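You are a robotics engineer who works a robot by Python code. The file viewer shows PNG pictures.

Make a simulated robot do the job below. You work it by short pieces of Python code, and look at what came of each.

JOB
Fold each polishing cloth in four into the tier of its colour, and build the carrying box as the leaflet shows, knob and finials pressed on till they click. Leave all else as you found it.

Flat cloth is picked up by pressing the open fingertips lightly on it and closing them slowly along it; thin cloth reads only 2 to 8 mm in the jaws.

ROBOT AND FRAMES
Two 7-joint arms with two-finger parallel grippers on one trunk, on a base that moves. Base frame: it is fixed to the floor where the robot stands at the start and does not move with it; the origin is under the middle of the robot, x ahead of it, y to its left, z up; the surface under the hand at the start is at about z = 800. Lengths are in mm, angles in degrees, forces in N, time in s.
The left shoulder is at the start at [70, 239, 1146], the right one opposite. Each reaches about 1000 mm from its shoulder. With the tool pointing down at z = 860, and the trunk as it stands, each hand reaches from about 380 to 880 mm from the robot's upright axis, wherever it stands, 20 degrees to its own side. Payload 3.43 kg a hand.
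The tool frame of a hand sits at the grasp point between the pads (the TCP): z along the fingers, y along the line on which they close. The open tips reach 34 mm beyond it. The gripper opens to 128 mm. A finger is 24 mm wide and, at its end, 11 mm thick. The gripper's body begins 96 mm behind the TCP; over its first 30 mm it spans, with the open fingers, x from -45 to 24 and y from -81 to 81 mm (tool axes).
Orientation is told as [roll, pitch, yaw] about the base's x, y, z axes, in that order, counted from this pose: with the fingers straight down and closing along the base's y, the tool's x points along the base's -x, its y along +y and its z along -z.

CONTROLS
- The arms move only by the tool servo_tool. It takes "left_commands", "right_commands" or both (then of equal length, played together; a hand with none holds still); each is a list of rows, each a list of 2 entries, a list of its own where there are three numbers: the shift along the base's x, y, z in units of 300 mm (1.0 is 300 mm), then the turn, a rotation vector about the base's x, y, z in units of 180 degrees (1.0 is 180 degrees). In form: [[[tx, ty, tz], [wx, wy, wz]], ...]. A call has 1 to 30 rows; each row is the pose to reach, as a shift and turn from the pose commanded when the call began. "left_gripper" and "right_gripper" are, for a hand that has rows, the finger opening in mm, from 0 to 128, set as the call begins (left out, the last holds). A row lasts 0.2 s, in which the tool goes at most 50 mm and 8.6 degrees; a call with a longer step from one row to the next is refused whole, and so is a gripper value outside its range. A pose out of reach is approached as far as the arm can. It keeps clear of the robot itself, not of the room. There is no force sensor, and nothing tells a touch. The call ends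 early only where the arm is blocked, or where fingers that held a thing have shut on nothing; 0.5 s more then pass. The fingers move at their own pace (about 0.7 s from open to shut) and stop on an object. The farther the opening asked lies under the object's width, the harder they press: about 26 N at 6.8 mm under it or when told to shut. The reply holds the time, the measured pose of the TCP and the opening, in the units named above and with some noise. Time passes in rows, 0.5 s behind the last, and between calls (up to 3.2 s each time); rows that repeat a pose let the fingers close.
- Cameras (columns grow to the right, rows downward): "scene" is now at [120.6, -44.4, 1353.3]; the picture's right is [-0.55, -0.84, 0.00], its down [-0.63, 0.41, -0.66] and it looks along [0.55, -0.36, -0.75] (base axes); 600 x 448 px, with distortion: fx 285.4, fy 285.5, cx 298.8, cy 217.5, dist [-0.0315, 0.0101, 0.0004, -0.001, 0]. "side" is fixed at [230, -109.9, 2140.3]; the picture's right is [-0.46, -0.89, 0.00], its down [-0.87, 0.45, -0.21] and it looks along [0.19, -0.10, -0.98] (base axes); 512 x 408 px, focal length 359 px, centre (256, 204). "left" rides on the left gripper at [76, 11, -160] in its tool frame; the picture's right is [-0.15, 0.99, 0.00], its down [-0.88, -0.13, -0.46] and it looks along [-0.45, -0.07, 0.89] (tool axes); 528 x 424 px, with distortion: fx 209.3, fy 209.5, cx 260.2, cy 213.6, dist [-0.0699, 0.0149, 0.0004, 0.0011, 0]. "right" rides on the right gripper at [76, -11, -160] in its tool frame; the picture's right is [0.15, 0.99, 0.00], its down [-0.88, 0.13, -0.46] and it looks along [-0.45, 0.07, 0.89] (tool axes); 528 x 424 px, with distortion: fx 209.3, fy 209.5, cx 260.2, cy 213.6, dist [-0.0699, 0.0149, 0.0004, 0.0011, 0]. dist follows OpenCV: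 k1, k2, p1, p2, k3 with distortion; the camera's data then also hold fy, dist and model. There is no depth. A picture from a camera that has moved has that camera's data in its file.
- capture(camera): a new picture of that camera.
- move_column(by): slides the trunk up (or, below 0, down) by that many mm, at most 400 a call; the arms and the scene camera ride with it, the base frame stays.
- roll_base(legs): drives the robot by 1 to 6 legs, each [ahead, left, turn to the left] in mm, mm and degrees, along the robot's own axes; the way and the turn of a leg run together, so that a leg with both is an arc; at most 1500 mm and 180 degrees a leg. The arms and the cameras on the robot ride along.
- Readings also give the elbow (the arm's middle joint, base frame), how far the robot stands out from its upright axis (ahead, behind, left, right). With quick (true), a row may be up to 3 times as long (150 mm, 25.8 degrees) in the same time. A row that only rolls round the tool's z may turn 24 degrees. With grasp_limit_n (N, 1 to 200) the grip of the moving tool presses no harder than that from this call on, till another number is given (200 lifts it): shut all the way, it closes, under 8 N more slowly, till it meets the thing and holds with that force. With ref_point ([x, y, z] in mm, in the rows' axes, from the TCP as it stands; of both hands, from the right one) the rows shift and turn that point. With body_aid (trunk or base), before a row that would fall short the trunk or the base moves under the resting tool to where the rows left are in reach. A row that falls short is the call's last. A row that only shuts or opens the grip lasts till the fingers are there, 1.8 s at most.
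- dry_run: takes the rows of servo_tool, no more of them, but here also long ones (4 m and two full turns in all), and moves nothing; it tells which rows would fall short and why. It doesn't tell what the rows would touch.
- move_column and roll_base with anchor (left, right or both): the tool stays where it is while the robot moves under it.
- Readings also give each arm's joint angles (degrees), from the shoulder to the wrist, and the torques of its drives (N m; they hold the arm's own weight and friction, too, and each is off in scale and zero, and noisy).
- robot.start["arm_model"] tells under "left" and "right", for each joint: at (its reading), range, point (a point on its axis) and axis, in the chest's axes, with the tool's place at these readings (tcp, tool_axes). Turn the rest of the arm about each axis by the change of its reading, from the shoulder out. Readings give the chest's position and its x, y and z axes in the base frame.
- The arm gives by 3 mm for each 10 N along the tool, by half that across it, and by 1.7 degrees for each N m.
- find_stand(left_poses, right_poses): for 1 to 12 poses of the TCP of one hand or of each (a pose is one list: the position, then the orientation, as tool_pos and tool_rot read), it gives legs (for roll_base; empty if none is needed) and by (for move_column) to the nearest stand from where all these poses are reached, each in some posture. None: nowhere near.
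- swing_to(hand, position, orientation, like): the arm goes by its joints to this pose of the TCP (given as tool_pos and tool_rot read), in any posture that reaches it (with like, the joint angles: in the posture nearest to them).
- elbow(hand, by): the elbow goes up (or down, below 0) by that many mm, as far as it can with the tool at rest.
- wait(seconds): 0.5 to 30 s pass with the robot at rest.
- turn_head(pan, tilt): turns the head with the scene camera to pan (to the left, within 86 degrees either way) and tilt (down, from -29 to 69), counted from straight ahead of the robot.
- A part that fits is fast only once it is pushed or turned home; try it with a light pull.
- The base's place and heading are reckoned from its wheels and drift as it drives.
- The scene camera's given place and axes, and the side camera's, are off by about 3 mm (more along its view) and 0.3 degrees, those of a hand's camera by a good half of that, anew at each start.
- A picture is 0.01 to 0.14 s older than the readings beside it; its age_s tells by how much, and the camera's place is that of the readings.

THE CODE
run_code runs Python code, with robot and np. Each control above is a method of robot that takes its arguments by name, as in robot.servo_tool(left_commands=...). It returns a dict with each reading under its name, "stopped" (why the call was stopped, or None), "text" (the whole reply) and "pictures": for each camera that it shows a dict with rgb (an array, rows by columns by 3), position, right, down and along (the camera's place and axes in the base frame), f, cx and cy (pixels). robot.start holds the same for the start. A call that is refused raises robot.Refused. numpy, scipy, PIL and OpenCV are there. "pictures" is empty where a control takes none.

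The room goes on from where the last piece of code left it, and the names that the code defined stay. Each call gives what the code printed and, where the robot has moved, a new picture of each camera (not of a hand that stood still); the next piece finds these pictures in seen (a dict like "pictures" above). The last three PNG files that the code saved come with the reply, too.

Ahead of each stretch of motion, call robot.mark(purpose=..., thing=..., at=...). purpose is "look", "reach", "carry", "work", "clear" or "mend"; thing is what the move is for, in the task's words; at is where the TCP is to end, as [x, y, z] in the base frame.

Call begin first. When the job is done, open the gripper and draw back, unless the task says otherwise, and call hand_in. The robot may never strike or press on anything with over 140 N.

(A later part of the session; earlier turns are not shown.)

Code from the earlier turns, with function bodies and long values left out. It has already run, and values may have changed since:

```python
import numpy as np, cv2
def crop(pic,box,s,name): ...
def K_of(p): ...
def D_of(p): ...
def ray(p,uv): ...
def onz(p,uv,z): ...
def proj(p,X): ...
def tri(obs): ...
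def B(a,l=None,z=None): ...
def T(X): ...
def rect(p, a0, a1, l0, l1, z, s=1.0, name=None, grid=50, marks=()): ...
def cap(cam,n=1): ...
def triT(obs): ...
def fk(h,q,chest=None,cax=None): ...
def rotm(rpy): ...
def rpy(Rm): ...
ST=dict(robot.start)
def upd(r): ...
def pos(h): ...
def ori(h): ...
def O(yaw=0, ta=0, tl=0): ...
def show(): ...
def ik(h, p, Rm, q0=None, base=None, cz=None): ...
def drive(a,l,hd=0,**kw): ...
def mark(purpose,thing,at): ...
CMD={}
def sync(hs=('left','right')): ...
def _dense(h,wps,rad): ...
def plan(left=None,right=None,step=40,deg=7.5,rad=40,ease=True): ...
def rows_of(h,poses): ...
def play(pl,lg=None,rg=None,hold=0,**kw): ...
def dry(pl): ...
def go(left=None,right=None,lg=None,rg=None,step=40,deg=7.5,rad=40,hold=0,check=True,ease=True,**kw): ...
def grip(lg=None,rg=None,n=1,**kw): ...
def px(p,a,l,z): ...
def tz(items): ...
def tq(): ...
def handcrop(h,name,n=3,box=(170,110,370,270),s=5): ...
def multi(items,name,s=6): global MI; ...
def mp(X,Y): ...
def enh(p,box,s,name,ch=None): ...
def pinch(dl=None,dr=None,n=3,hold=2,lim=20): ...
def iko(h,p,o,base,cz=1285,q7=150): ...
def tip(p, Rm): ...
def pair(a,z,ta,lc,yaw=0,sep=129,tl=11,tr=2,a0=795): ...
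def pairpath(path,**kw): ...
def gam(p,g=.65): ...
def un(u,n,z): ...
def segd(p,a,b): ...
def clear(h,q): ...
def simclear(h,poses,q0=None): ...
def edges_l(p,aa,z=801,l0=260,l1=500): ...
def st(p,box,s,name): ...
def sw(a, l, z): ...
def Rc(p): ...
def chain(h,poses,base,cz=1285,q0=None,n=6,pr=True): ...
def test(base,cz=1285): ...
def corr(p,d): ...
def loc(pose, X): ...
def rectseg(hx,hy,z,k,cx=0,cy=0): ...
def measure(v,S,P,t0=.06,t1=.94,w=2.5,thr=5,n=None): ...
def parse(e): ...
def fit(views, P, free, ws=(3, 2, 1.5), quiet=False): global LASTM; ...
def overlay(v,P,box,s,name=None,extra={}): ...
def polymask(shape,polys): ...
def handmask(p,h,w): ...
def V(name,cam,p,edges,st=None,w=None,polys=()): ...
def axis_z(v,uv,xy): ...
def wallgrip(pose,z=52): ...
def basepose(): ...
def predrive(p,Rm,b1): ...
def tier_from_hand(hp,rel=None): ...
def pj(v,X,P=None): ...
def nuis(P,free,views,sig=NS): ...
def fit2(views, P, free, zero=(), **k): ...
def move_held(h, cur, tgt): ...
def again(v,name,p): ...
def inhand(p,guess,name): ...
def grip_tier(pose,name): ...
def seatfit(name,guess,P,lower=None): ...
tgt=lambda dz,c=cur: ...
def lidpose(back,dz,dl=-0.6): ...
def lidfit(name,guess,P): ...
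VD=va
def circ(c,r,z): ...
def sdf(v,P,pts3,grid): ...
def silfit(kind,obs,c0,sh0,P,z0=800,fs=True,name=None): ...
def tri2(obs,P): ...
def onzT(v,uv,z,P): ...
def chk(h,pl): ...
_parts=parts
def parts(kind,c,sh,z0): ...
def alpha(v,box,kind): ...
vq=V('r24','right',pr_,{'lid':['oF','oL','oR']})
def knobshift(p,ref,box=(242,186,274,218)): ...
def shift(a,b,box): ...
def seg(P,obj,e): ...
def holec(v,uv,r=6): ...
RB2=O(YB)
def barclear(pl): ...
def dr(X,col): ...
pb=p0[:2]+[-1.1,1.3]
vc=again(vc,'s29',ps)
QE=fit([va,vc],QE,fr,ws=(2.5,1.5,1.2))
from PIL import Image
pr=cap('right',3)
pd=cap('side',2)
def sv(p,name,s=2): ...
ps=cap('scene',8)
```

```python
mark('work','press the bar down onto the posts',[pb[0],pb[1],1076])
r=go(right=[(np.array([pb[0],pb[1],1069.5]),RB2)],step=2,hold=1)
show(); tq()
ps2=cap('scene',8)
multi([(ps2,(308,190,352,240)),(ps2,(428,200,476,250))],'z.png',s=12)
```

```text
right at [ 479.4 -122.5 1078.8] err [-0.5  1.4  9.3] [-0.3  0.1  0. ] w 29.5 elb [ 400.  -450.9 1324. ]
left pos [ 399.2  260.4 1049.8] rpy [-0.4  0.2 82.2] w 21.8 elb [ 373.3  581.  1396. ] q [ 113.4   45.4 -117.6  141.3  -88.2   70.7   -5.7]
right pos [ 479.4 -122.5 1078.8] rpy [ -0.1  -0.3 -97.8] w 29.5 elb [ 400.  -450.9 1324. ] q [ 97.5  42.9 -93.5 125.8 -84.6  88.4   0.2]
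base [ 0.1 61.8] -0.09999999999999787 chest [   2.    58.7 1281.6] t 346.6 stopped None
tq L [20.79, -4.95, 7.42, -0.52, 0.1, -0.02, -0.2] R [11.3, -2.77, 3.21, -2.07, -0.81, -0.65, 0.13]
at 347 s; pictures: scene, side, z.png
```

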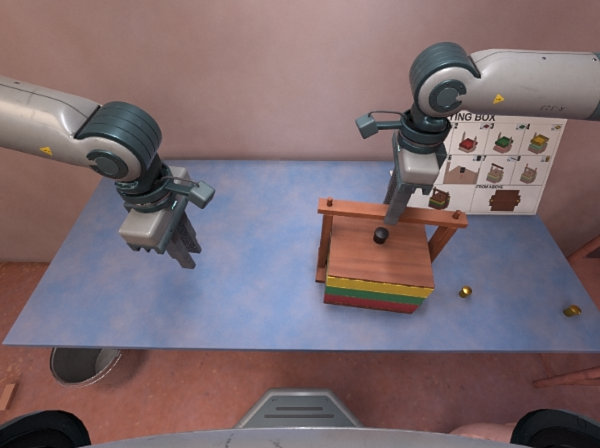

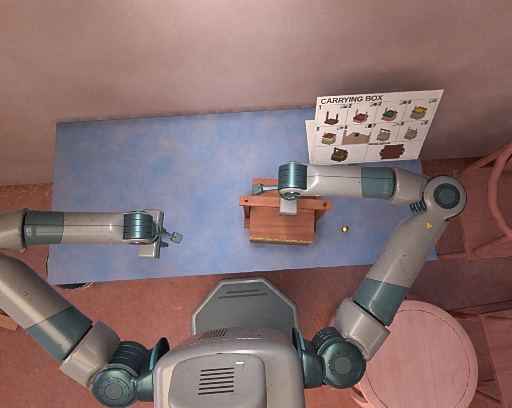

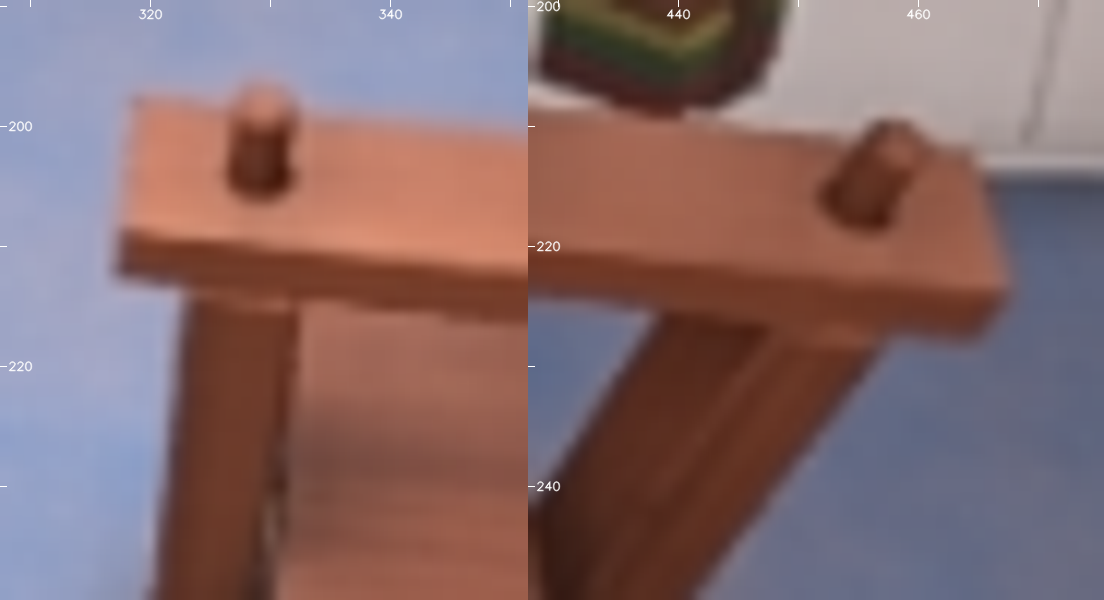

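```python
g=globals()
L=[]
for k,v in list(g.items()):
    if isinstance(v,dict) and 'rgb' in v and 'position' in v:
        L.append((k,v['rgb'].shape[:2],np.round(v['position'],0),np.round(v['along'],2)))
for x in L: print(x)
for k,v in list(g.items()):
    if type(v).__name__=='V' or (isinstance(v,dict) and 'edges' in v):
        d=v if isinstance(v,dict) else v.__dict__
        print(k,d.get('name'),d.get('cam'),list(d.keys()))
```

```text
('sc', (448, 600), array([ 121.,  -44., 1353.]), array([ 0.6, -0.4, -0.8]))
('L0', (424, 528), array([ 446.,   49., 1185.]), array([ 0.5, -0.1, -0.9]))
('C0', (448, 600), array([ 121.,  -44., 1353.]), array([ 0.6, -0.4, -0.8]))
('R0', (424, 528), array([ 335., -336., 1149.]), array([ 0.5,  0.1, -0.9]))
('p', (424, 528), array([ 459., -345., 1158.]), array([-0.4,  0.2, -0.9]))
('L1', (424, 528), array([ 505.,  215., 1325.]), array([ 0.4, -0.2, -0.9]))
('C1', (448, 600), array([ 195.,  296., 1488.]), array([ 0.6, -0.2, -0.8]))
('S1', (408, 512), array([ 230., -110., 2140.]), array([ 0.2, -0.1, -1. ]))
('R1', (424, 528), array([ 247.,  -93., 1289.]), array([ 0.4, -0.1, -0.9]))
('L2', (424, 528), array([ 553.,  -32., 1065.]), array([ 0.5,  0.1, -0.9]))
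('R2', (424, 528), array([ 360.,   45., 1066.]), array([ 0.4, -0.2, -0.9]))
('C2', (448, 600), array([ 192.,  205., 1488.]), array([ 0.5, -0.4, -0.8]))
('L3', (424, 528), array([ 568.,  -34., 1320.]), array([ 0.4, -0.2, -0.9]))
('R3', (424, 528), array([ 340.,   41., 1321.]), array([ 0.4, -0.1, -0.9]))
('C3', (448, 600), array([ 192.,  205., 1488.]), array([ 0.5, -0.4, -0.8]))
('S3', (408, 512), array([ 230., -110., 2140.]), array([ 0.2, -0.1, -1. ]))
('L4', (424, 528), array([ 627.,  -21., 1105.]), array([ 0.2,  0.4, -0.9]))
('R4', (424, 528), array([ 503.,  200., 1105.]), array([-0.1, -0.4, -0.9]))
('C4', (448, 600), array([ 193.,  206., 1486.]), array([ 0.5, -0.4, -0.8]))
('L5', (424, 528), array([ 578., -120., 1050.]), array([ 0.2,  0.4, -0.9]))
('R5', (424, 528), array([ 450.,   90., 1050.]), array([-0.1, -0.4, -0.9]))
('C5', (448, 600), array([ 192.,  204., 1488.]), array([ 0.5, -0.4, -0.8]))
('S5', (408, 512), array([ 230., -110., 2140.]), array([ 0.2, -0.1, -1. ]))
('L6', (424, 528), array([ 579., -179., 1027.]), array([ 0.2,  0.4, -0.9]))
('R6', (424, 528), array([ 426.,   63., 1028.]), array([-0.1, -0.4, -0.9]))
('a1', (424, 528), array([ 578.,  140., 1008.]), array([ 0.2,  0.2, -1. ]))
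('a2', (424, 528), array([528., -29., 992.]), array([ 0.1,  0.5, -0.9]))
('L7', (424, 528), array([ 536., -221., 1307.]), array([ 0.2,  0.4, -0.9]))
('R7', (424, 528), array([ 418.,   -2., 1308.]), array([-0.1, -0.4, -0.9]))
('C7', (448, 600), array([ 191.,  204., 1489.]), array([ 0.5, -0.4, -0.8]))
('S4', (408, 512), array([ 230., -110., 2140.]), array([ 0.2, -0.1, -1. ]))
('a0', (424, 528), array([510., -33., 994.]), array([ 0.2,  0.4, -0.9]))
('C6', (448, 600), array([ 190.,  206., 1488.]), array([ 0.5, -0.4, -0.8]))
('L8', (424, 528), array([ 551.,   64., 1036.]), array([ 0.2,  0.2, -1. ]))
('R8', (424, 528), array([ 501., -103., 1026.]), array([ 0.1,  0.5, -0.9]))
('L9', (424, 528), array([ 636.,  115., 1188.]), array([ 0.3,  0.1, -0.9]))
('R9', (424, 528), array([ 504., -107., 1174.]), array([ 0.2,  0.4, -0.9]))
('C9', (448, 600), array([ 196.,  215., 1488.]), array([ 0.5, -0.4, -0.8]))
('La', (424, 528), array([ 623.,  -46., 1189.]), array([ 0.3,  0.1, -0.9]))
('Ra', (424, 528), array([ 571., -214., 1176.]), array([ 0.3,  0.4, -0.9]))
('Ca', (448, 600), array([ 184.,   62., 1488.]), array([ 0.5, -0.4, -0.8]))
('Lb', (424, 528), array([ 707., -150., 1150.]), array([ 0.3,  0.1, -0.9]))
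('Rb', (424, 528), array([ 641., -313., 1140.]), array([ 0.3,  0.4, -0.9]))
('Cb', (448, 600), array([ 365.,  438., 1489.]), array([ 0.5, -0.3, -0.8]))
('Rg', (424, 528), array([ 561.,  148., 1006.]), array([-0.4,  0.1, -0.9]))
('Lg', (424, 528), array([ 797.,   26., 1006.]), array([-0.4,  0.2, -0.9]))
('Cg', (448, 600), array([ 263.,  346., 1488.]), array([ 0.5, -0.4, -0.8]))
('Sg', (408, 512), array([ 230., -110., 2140.]), array([ 0.2, -0.1, -1. ]))
('LEAF', (448, 600), array([ 184.,   62., 1488.]), array([ 0.5, -0.4, -0.8]))
('Lr', (424, 528), array([ 806.,  415., 1043.]), array([-0.4,  0.1, -0.9]))
('Rr', (424, 528), array([ 639.,  278., 1075.]), array([-0.4,  0.1, -0.9]))
('Cr', (448, 600), array([ 263.,  346., 1487.]), array([ 0.5, -0.4, -0.8]))
('ps', (448, 600), array([ 141.,    1., 1485.]), array([ 0.6, -0.2, -0.8]))
('pl_', (424, 528), array([ 422.,   19., 1208.]), array([ 0.3,  0.3, -0.9]))
('pr_', (424, 528), array([ 421., -235., 1240.]), array([-0.2, -0.4, -0.9]))
('pl8', (424, 528), array([ 782.,   15., 1073.]), array([-0.4,  0.2, -0.9]))
('pr8', (424, 528), array([ 563.,  130., 1074.]), array([-0.4,  0.1, -0.9]))
('ps8', (448, 600), array([ 262.,  344., 1487.]), array([ 0.5, -0.4, -0.8]))
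('sd', (408, 512), array([ 230., -110., 2140.]), array([ 0.2, -0.1, -1. ]))
('ps0', (448, 600), array([ 263.,  202., 1485.]), array([ 0.5, -0.3, -0.8]))
('sd2', (408, 512), array([ 230., -110., 2140.]), array([ 0.2, -0.1, -1. ]))
('pc', (448, 600), array([ 146.,   -1., 1488.]), array([ 0.6, -0.2, -0.8]))
('ref', (424, 528), array([ 458., -345., 1182.]), array([-0.4,  0.2, -0.9]))
('ps_a', (448, 600), array([ 141.,    1., 1486.]), array([ 0.6, -0.2, -0.8]))
('ps_b', (448, 600), array([ 140.,    2., 1486.]), array([ 0.6, -0.2, -0.8]))
('pr_b', (424, 528), array([ 458., -344., 1156.]), array([-0.4,  0.2, -0.9]))
('KREL', (424, 528), array([ 458., -345., 1186.]), array([-0.4,  0.2, -0.9]))
('pa', (424, 528), array([ 458., -344., 1180.]), array([-0.4,  0.2, -0.9]))
('pr', (424, 528), array([ 421., -235., 1240.]), array([-0.2, -0.4, -0.9]))
('pd', (408, 512), array([ 230., -110., 2140.]), array([ 0.2, -0.1, -1. ]))
('ps2', (448, 600), array([ 140.,    2., 1485.]), array([ 0.6, -0.2, -0.8]))
b1 r22 right ['name', 'cam', 'p', 'edges', 'st', 'mask', 'f']
b2 r23 right ['name', 'cam', 'p', 'edges', 'st', 'mask', 'f']
vl l1 left ['name', 'cam', 'p', 'edges', 'st', 'mask', 'f']
vr r1 right ['name', 'cam', 'p', 'edges', 'st', 'mask', 'f']
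vs s1 scene ['name', 'cam', 'p', 'edges', 'st', 'mask', 'f']
v2 l2 left ['name', 'cam', 'p', 'edges', 'st', 'mask', 'f']
v3 l3 left ['name', 'cam', 'p', 'edges', 'st', 'mask', 'f']
v4 l4 left ['name', 'cam', 'p', 'edges', 'st', 'mask', 'f']
v5 r4 right ['name', 'cam', 'p', 'edges', 'st', 'mask', 'f']
v6 s4 scene ['name', 'cam', 'p', 'edges', 'st', 'mask', 'f']
v7 l5 left ['name', 'cam', 'p', 'edges', 'st', 'mask', 'f']
v8 r5 right ['name', 'cam', 'p', 'edges', 'st', 'mask', 'f']
v9 s5 scene ['name', 'cam', 'p', 'edges', 'st', 'mask', 'f']
v7b l6 left ['name', 'cam', 'p', 'edges', 'st', 'mask', 'f']
v8b r6 right ['name', 'cam', 'p', 'edges', 'st', 'mask', 'f']
v9b s6 scene ['name', 'cam', 'p', 'edges', 'st', 'mask', 'f']
VRED l6 left ['name', 'cam', 'p', 'edges', 'st', 'mask', 'f']
va r29 right ['name', 'cam', 'p', 'edges', 'st', 'mask', 'f']
vb r11 right ['name', 'cam', 'p', 'edges', 'st', 'mask', 'f']
vc s29 scene ['name', 'cam', 'p', 'edges', 'st', 'mask', 'f']
VL0 r16 right ['name', 'cam', 'p', 'edges', 'st', 'mask', 'f']
VL1 r17 right ['name', 'cam', 'p', 'edges', 'st', 'mask', 'f']
VD r20 right ['name', 'cam', 'p', 'edges', 'st', 'mask', 'f']
VD2 r21 right ['name', 'cam', 'p', 'edges', 'st', 'mask', 'f']
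vk r22 right ['name', 'cam', 'p', 'edges', 'st', 'mask']
vk2 r23 right ['name', 'cam', 'p', 'edges', 'st', 'mask']
vq r24 right ['name', 'cam', 'p', 'edges', 'st', 'mask', 'f']
vq0 r21b right ['name', 'cam', 'p', 'edges', 'st', 'mask', 'f']
b3 r24 right ['name', 'cam', 'p', 'edges', 'st', 'mask', 'f']
b4 s21 scene ['name', 'cam', 'p', 'edges', 'st', 'mask', 'f']
vb0 r27 right ['name', 'cam', 'p', 'edges', 'st', 'mask', 'f']
at 347 s; pictures: none, as the robot has not moved
```

```python
def boxat(v,X,r=24):
    uv=pj(v,np.array([X],float),QE)
    uv=np.array(uv).reshape(-1)[:2]
    return uv,(int(uv[0]-r),int(uv[1]-r),int(uv[0]+r),int(uv[1]+r))
items=[]
for nm in ['VD','VD2','vk','vk2','vq','vq0','b4','v4','v5','v7','v8','vb','VL0','VL1','vb0']:
    v=g[nm]
    for i,(a,l) in enumerate([(497.4,-3.3),(464.0,-245.2)]):
        try:
            uv,b=boxat(v,[a,l,1048])
        except Exception as e:
            print(nm,e); continue
        H,W=v['p']['rgb'].shape[:2]
        if b[0]>=0 and b[1]>=0 and b[2]<W and b[3]<H:
            print(nm,i,np.round(uv), np.round(v['p']['position']))
            items.append((nm,i,v['p'],b))
multi([(p,b) for _,_,p,b in items[:5]],'z1.png',s=6)
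multi([(p,b) for _,_,p,b in items[5:10]],'z2.png',s=6)
if len(items)>10: multi([(p,b) for _,_,p,b in items[10:15]],'z3.png',s=6)
```

```text
VD 0 [ 78. 228.] [ 458. -344. 1164.]
VD 1 [431. 246.] [ 458. -344. 1164.]
VD2 0 [ 63. 242.] [ 459. -345. 1150.]
VD2 1 [446. 258.] [ 459. -345. 1150.]
vk cannot convert float NaN to integer
vk cannot convert float NaN to integer
vk2 cannot convert float NaN to integer
vk2 cannot convert float NaN to integer
vq 0 [ 96. 217.] [ 458. -345. 1182.]
vq 1 [415. 230.] [ 458. -345. 1182.]
vq0 0 [ 63. 242.] [ 459. -345. 1150.]
vq0 1 [446. 258.] [ 459. -345. 1150.]
b4 0 [328. 208.] [ 142.    0. 1488.]
b4 1 [453. 221.] [ 142.    0. 1488.]
v4 0 [211. 256.] [ 256. -316. 1314.]
v4 1 [157.  82.] [ 256. -316. 1314.]
v5 0 [428. 324.] [ 602. -498. 1210.]
v7 cannot convert float NaN to integer
v8 0 [428. 325.] [ 601. -499. 1209.]
vb 0 [428. 323.] [ 602. -496. 1210.]
vb0 cannot convert float NaN to integer
vb0 cannot convert float NaN to integer
at 347 s; pictures: z1.png, z2.png, z3.png
```

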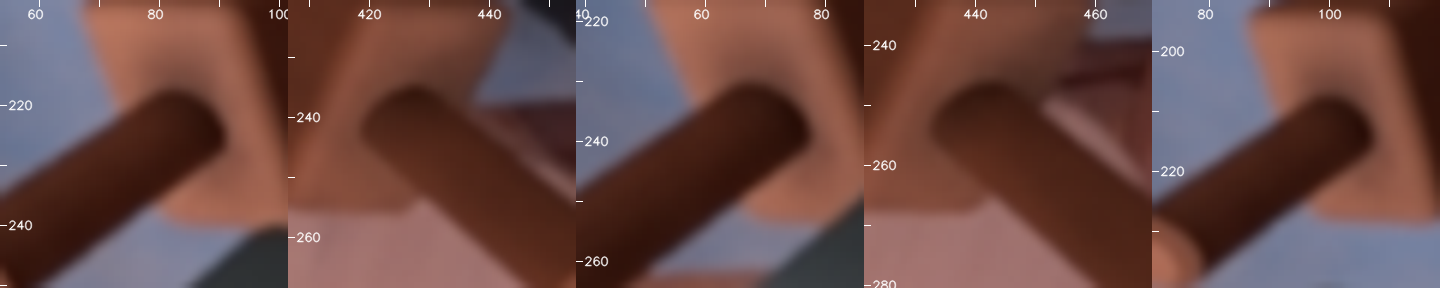

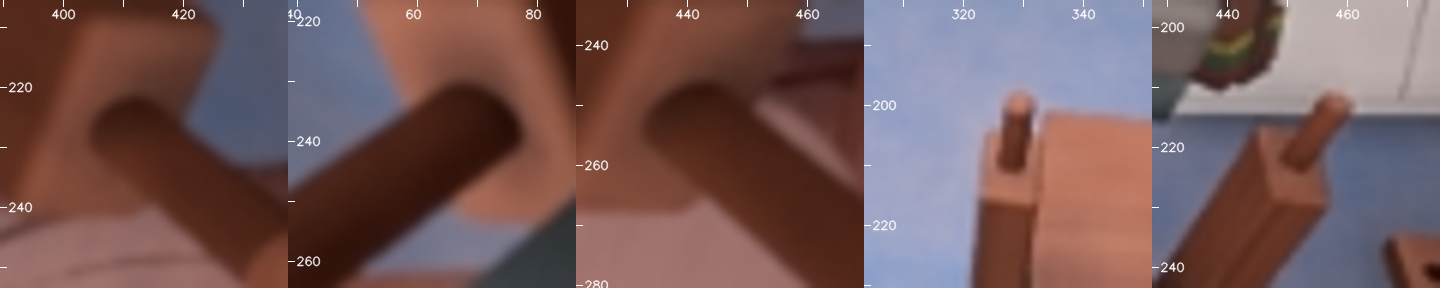

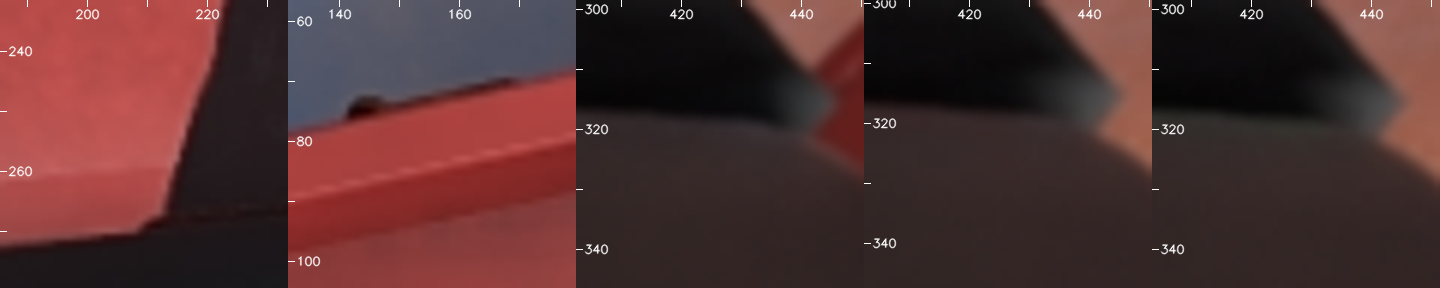

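```python
print(VD['edges'][:10]); print(vc['edges'])
import dis
print([k for k in g if callable(g[k]) and getattr(g[k],'__module__',None) in (None,'__main__') and not k.startswith('_')][:200])
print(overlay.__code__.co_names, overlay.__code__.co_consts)
```

```text
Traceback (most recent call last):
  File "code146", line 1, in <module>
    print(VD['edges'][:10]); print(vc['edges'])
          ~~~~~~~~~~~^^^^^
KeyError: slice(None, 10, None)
at 347 s; pictures: none, as the robot has not moved
```

```python
print(VD['edges']); print(vc['edges'])
print([k for k in list(g) if type(g[k]).__name__=='function'])
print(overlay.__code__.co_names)
```

```text
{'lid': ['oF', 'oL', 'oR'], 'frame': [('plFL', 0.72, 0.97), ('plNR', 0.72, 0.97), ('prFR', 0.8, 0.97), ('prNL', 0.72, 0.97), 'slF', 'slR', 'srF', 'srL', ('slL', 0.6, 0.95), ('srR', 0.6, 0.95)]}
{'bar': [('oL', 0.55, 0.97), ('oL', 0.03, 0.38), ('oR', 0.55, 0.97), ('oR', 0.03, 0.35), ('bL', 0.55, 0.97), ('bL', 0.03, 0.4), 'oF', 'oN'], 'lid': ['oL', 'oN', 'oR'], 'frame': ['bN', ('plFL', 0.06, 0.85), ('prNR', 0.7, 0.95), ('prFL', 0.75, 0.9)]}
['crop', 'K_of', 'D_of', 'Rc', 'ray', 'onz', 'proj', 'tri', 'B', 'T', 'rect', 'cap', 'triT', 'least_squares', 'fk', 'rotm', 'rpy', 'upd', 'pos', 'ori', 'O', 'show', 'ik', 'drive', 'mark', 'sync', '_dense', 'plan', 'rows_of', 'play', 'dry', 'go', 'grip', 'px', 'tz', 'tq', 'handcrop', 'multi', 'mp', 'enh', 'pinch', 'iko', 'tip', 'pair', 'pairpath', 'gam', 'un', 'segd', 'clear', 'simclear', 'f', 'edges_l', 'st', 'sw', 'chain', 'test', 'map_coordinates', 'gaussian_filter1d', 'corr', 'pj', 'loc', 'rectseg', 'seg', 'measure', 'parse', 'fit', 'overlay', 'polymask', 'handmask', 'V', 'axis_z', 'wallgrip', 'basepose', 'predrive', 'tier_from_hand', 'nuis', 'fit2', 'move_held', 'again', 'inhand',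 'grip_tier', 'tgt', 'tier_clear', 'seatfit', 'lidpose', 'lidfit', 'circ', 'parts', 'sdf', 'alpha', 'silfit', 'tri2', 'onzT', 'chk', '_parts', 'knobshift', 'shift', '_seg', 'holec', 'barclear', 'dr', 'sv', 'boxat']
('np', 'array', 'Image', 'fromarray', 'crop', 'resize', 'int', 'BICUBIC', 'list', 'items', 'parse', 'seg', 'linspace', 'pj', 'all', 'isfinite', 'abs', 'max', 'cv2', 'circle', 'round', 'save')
at 347 s; pictures: none, as the robot has not moved
```

```python
overlay(VD,QE,(45,185,125,265),10,'z1.png')
overlay(VD,QE,(390,205,470,285),10,'z2.png')
overlay(vc,QE,(305,185,365,245),14,'z3.png',extra={'frame':['slF','slR','slL','slN']})
```

```text
at 347 s; pictures: z1.png, z2.png, z3.png
```

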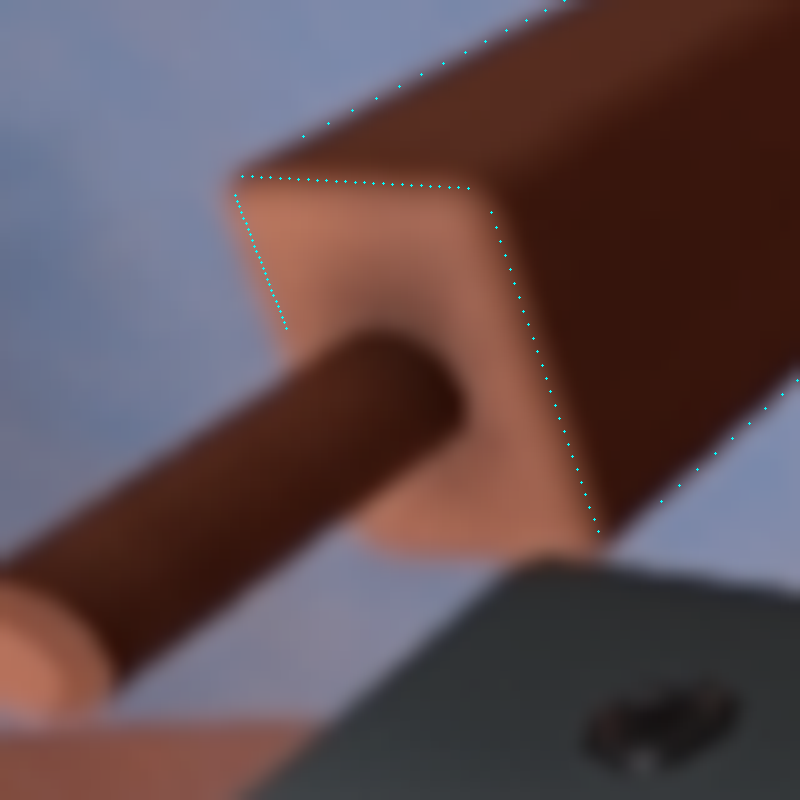

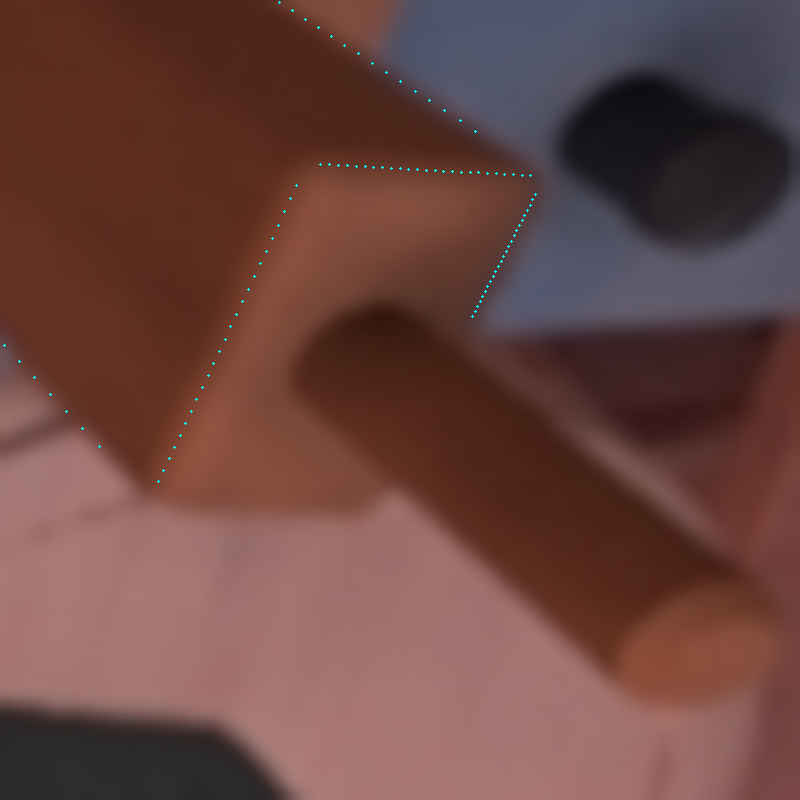

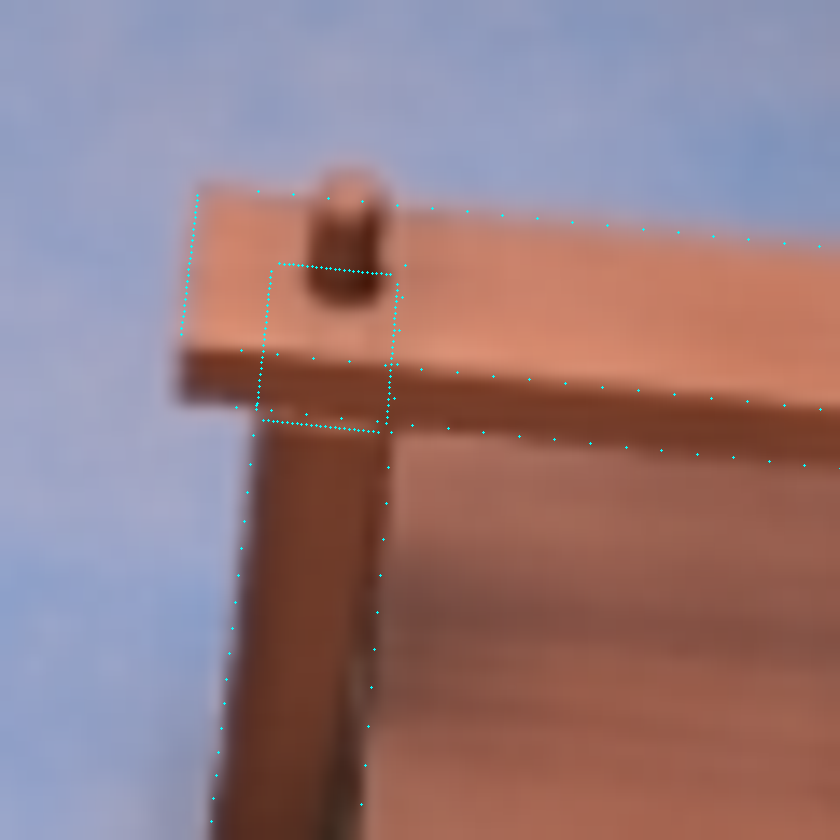

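```python
mark('work','let go of the bar to press it down from above',[pb[0],pb[1],1100])
r=go(right=[(np.array([pb[0],pb[1],1078.3]),RB2)],step=9,ease=False)
r=go(right=[(np.array([pb[0],pb[1],1079.]),RB2),(np.array([pb[0],pb[1],1100.]),RB2)],rg=42,step=8)
show()
ps3=cap('scene',8); pr3=cap('right',4)
multi([(ps3,(308,190,352,240)),(ps3,(428,200,476,250))],'z.png',s=12)
sv(pr3,'r.png')
```

```text
right at [ 480.  -122.8 1078.8] err [0.1 1.  0.5] [-0.3  0.3 -0.1] w 29.2 elb [ 400.  -450.9 1324. ]
right at [ 479.3 -122.6 1100.4] err [-0.6  1.3  0.4] [-0.3  0.3  0. ] w 42.2 elb [ 399.1 -451.3 1335. ]
left pos [ 399.9  260.3 1049.9] rpy [-0.4  0.2 82.2] w 21.8 elb [ 372.4  580.6 1396. ] q [ 113.5   45.4 -117.5  141.6  -88.2   70.8   -5.5]
right pos [ 479.3 -122.6 1100.4] rpy [ -0.3  -0.3 -97.8] w 42.2 elb [ 399.1 -451.3 1335. ] q [ 99.4  43.  -91.8 125.6 -81.7  89.9   0.1]
base [ 0.1 61.8] -0.09999999999999787 chest [   4.2   58.5 1281.5] t 348.5 stopped None
at 348 s; pictures: scene, right, side, z.png, r.png
```

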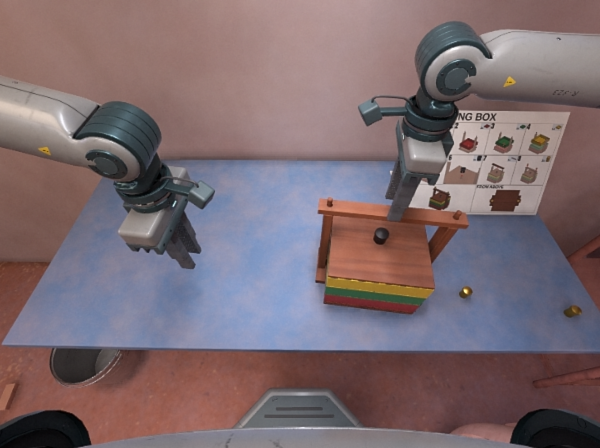

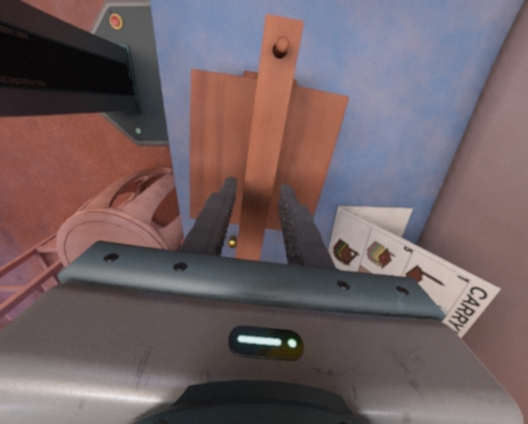

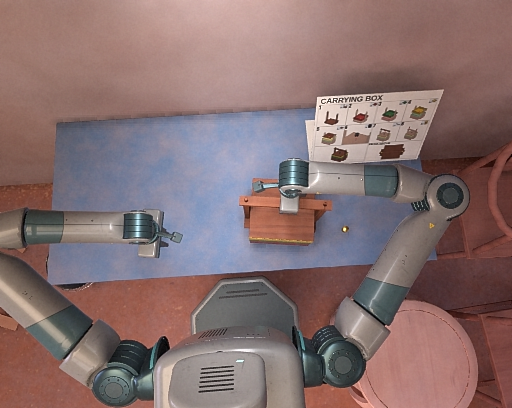

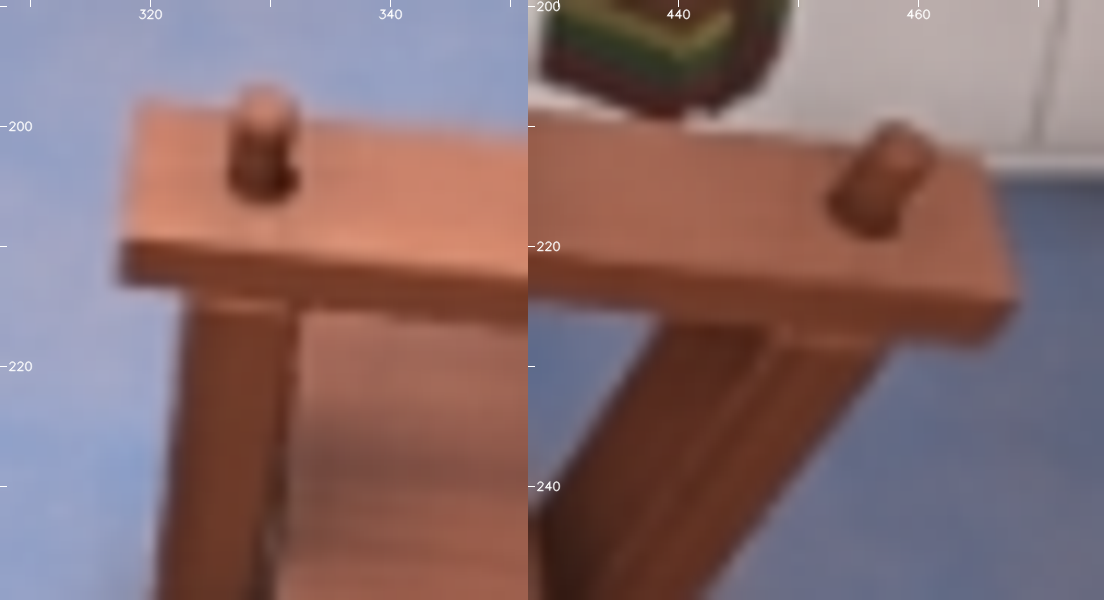

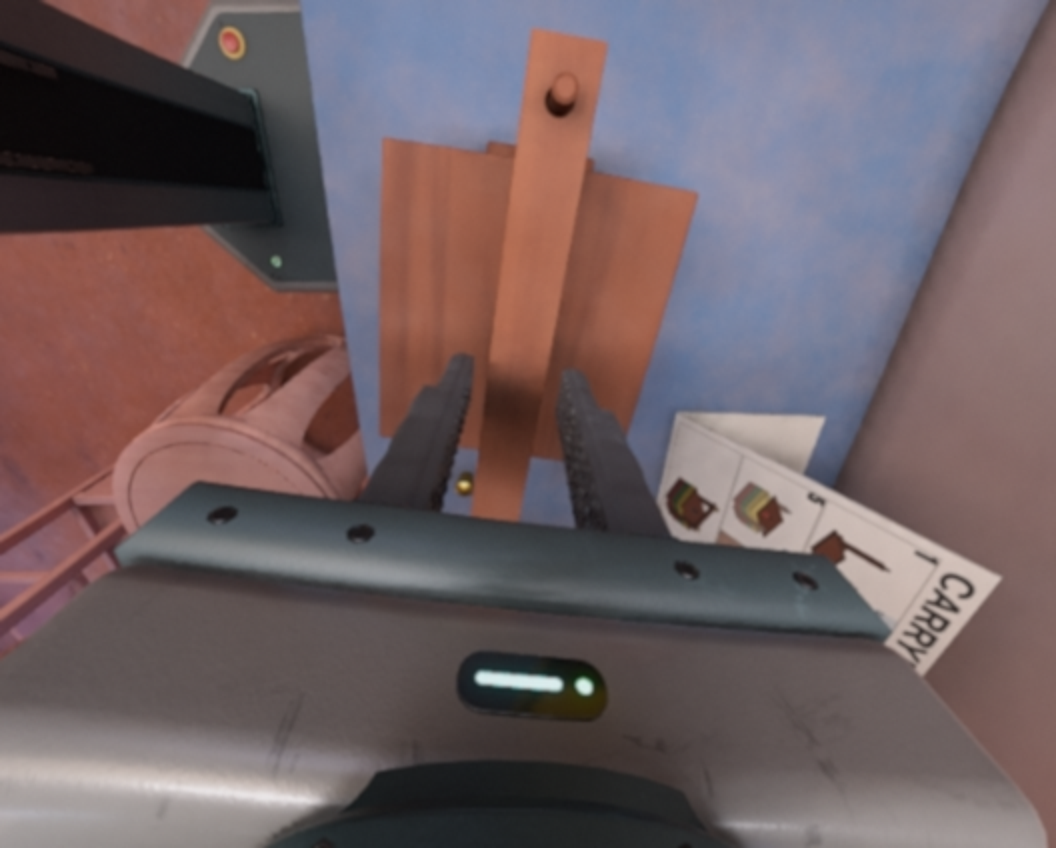

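```python
mark('work','press the bar home on the posts',[pb[0],pb[1],1088])
r=go(right=[(np.array([pb[0],pb[1],1099.]),RB2),(np.array([pb[0],pb[1],1087.]),RB2)],rg=0,step=3.5)
z1=pos('right')[2]; pa1=cap('right',4); sa1=cap('scene',6)
r=go(right=[(np.array([pb[0],pb[1],1073.]),RB2)],step=4,hold=1)
z2=pos('right')[2]; pa2=cap('right',4); sa2=cap('scene',6)
print(z1,z2); tq()
multi([(sa1,(308,190,352,240)),(sa1,(428,200,476,250))],'z1.png',s=12)
multi([(sa2,(308,190,352,240)),(sa2,(428,200,476,250))],'z2.png',s=12)
multi([(pa1,(255,15,310,75)),(pa2,(255,15,310,75))],'z3.png',s=10)
```

```text
right at [ 479.  -122.9 1091.4] err [-0.8  0.9  4.4] [-0.1 -0.1 -0. ] w 0.0 elb [ 398.2 -451.7 1330. ]
right at [ 478.9 -122.9 1091.3] err [-1.   1.  18.3] [-0.1 -0.3 -0. ] w 0.0 elb [ 398.2 -451.7 1331. ]
1091.4 1091.3
tq L [20.27, -5.08, 7.25, -0.6, 0.12, -0.06, -0.2] R [2.16, -4.7, -4.58, 0.02, -0.4, -0.97, -0.05]
at 351 s; pictures: scene, right, side, z1.png, z2.png, z3.png
```

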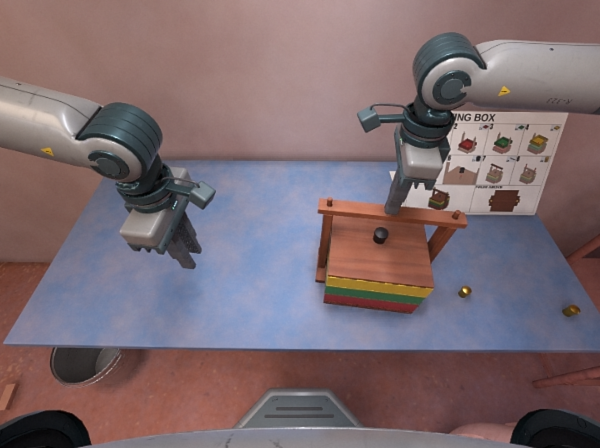

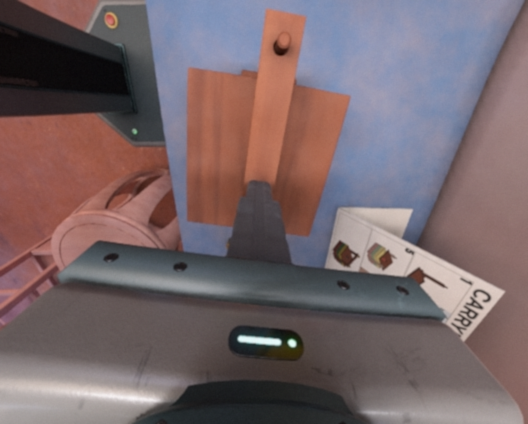

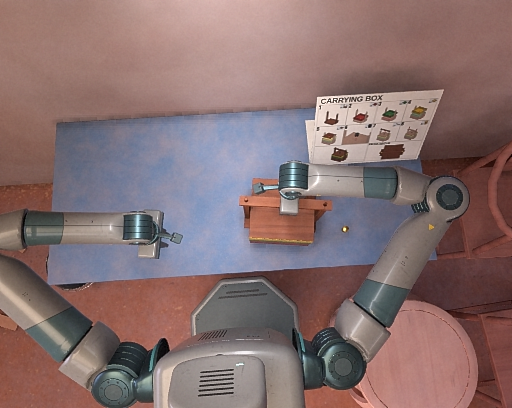

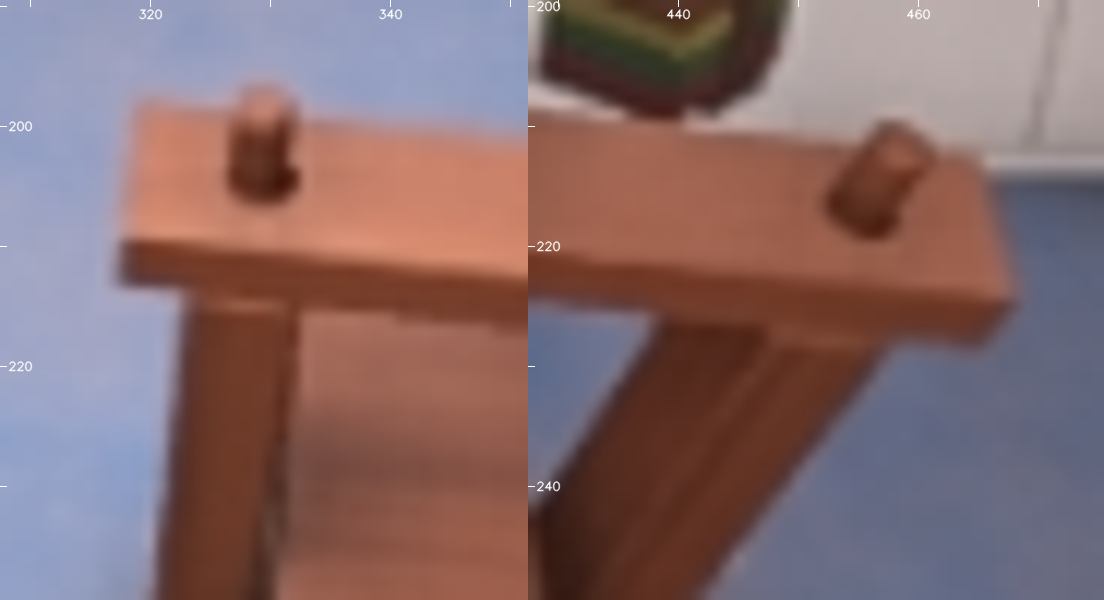

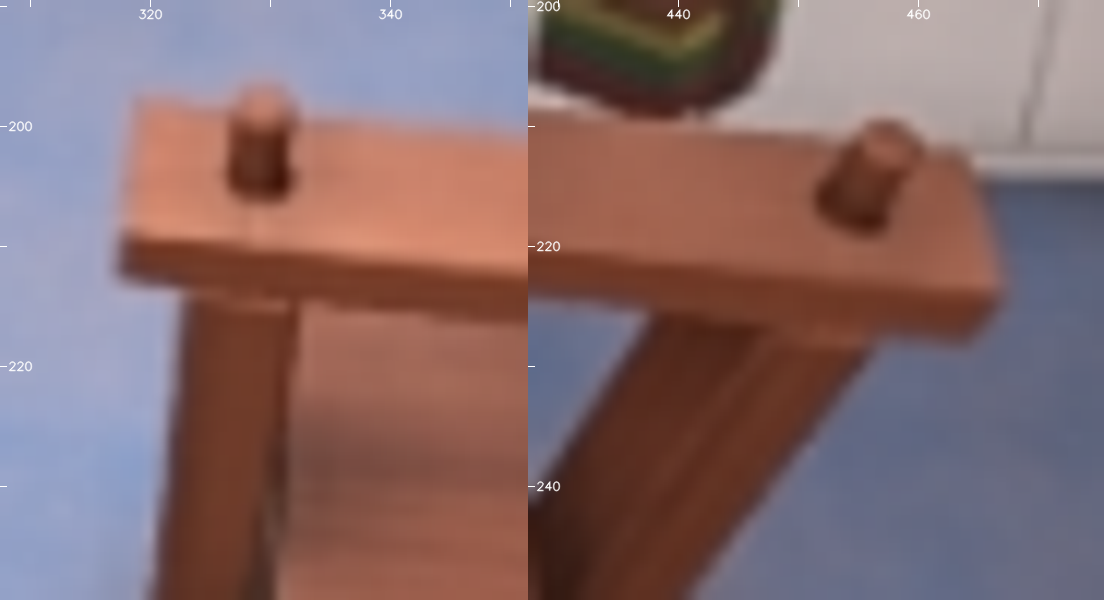

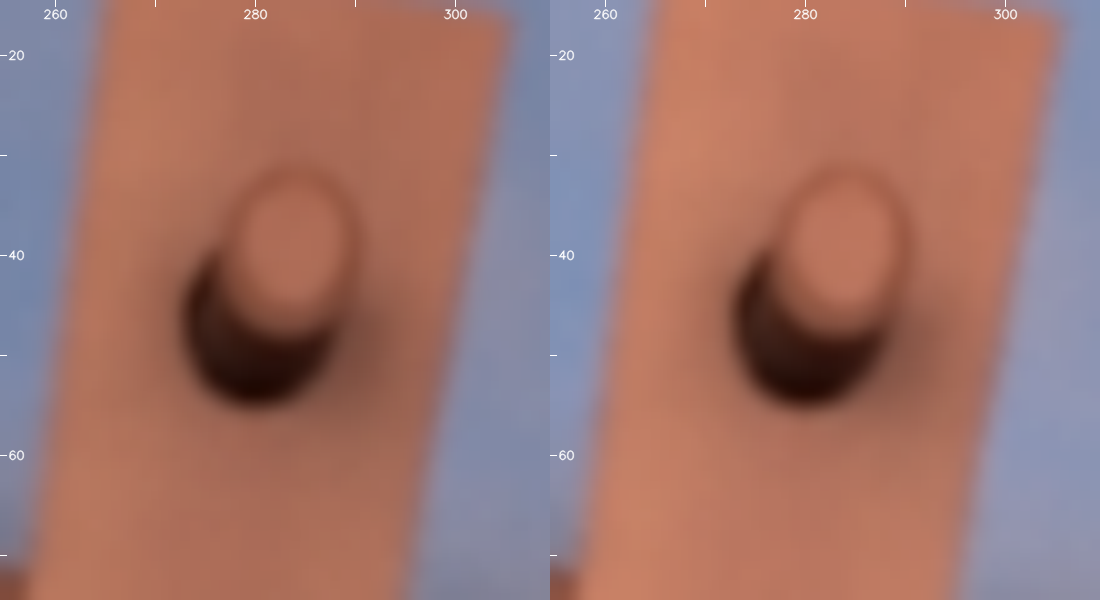

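```python
print([k for k in list(g) if 'peg' in k.lower() or 'knob' in k.lower() or k in ('KN','PG','PK')])
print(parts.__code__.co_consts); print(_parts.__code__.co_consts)
for k in list(g):
    v=g[k]
    if isinstance(v,(np.ndarray,tuple,list)):
        try:
            a=np.array(v,float)
            if a.size<=12 and a.size>=2 and k not in ('L',): print(k,np.round(a.ravel(),2).tolist())
        except Exception: pass
sv(VD['p'],'z1.png'); sv(vq['p'],'z2.png')
```

```text
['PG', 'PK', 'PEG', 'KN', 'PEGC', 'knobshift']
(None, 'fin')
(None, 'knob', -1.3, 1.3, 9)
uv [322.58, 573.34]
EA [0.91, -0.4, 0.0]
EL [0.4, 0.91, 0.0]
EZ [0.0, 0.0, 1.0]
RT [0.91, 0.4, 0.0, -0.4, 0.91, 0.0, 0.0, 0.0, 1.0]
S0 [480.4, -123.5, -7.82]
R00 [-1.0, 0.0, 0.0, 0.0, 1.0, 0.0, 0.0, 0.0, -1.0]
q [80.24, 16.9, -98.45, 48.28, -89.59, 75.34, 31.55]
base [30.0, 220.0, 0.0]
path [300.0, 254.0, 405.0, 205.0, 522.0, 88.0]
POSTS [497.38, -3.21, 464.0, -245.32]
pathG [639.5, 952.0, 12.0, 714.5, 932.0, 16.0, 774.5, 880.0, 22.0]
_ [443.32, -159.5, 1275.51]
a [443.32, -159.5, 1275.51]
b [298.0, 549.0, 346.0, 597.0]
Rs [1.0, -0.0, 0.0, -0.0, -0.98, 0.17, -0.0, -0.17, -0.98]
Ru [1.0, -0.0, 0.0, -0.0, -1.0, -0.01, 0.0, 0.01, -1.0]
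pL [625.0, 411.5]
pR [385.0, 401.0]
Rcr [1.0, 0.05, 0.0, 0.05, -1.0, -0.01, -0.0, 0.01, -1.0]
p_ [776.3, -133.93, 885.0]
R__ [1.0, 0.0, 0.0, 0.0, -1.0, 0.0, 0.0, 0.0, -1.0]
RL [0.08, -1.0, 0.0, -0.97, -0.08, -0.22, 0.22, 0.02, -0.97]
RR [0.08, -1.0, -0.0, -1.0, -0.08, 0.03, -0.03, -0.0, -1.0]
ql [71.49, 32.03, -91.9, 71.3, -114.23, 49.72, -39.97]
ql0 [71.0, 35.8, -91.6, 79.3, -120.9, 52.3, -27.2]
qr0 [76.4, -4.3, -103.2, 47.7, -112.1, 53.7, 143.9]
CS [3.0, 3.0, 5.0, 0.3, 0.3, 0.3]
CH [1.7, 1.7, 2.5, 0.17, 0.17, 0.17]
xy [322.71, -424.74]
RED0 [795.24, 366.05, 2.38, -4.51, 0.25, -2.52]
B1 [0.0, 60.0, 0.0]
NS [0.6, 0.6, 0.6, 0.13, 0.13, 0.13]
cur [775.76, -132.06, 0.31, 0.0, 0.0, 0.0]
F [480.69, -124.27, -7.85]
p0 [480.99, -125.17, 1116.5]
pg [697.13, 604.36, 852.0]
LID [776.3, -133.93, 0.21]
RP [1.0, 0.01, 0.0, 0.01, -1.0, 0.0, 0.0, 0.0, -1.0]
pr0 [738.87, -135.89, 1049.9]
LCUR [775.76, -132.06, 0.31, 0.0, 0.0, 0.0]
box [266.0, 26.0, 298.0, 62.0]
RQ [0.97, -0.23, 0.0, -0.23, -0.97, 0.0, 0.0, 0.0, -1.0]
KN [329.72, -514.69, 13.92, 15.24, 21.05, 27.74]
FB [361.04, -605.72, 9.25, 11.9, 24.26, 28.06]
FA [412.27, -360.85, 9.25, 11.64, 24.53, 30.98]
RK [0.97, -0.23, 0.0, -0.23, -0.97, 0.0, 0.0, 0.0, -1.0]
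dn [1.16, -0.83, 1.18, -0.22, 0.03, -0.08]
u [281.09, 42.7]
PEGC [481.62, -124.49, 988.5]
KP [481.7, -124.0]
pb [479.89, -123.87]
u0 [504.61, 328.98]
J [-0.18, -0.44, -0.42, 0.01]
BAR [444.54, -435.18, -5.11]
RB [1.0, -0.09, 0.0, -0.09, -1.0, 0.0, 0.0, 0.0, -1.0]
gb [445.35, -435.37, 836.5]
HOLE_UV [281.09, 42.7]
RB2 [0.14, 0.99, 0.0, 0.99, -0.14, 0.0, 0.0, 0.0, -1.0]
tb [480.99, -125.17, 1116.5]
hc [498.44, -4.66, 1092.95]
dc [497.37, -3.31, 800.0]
at 351 s; pictures: z1.png, z2.png
```

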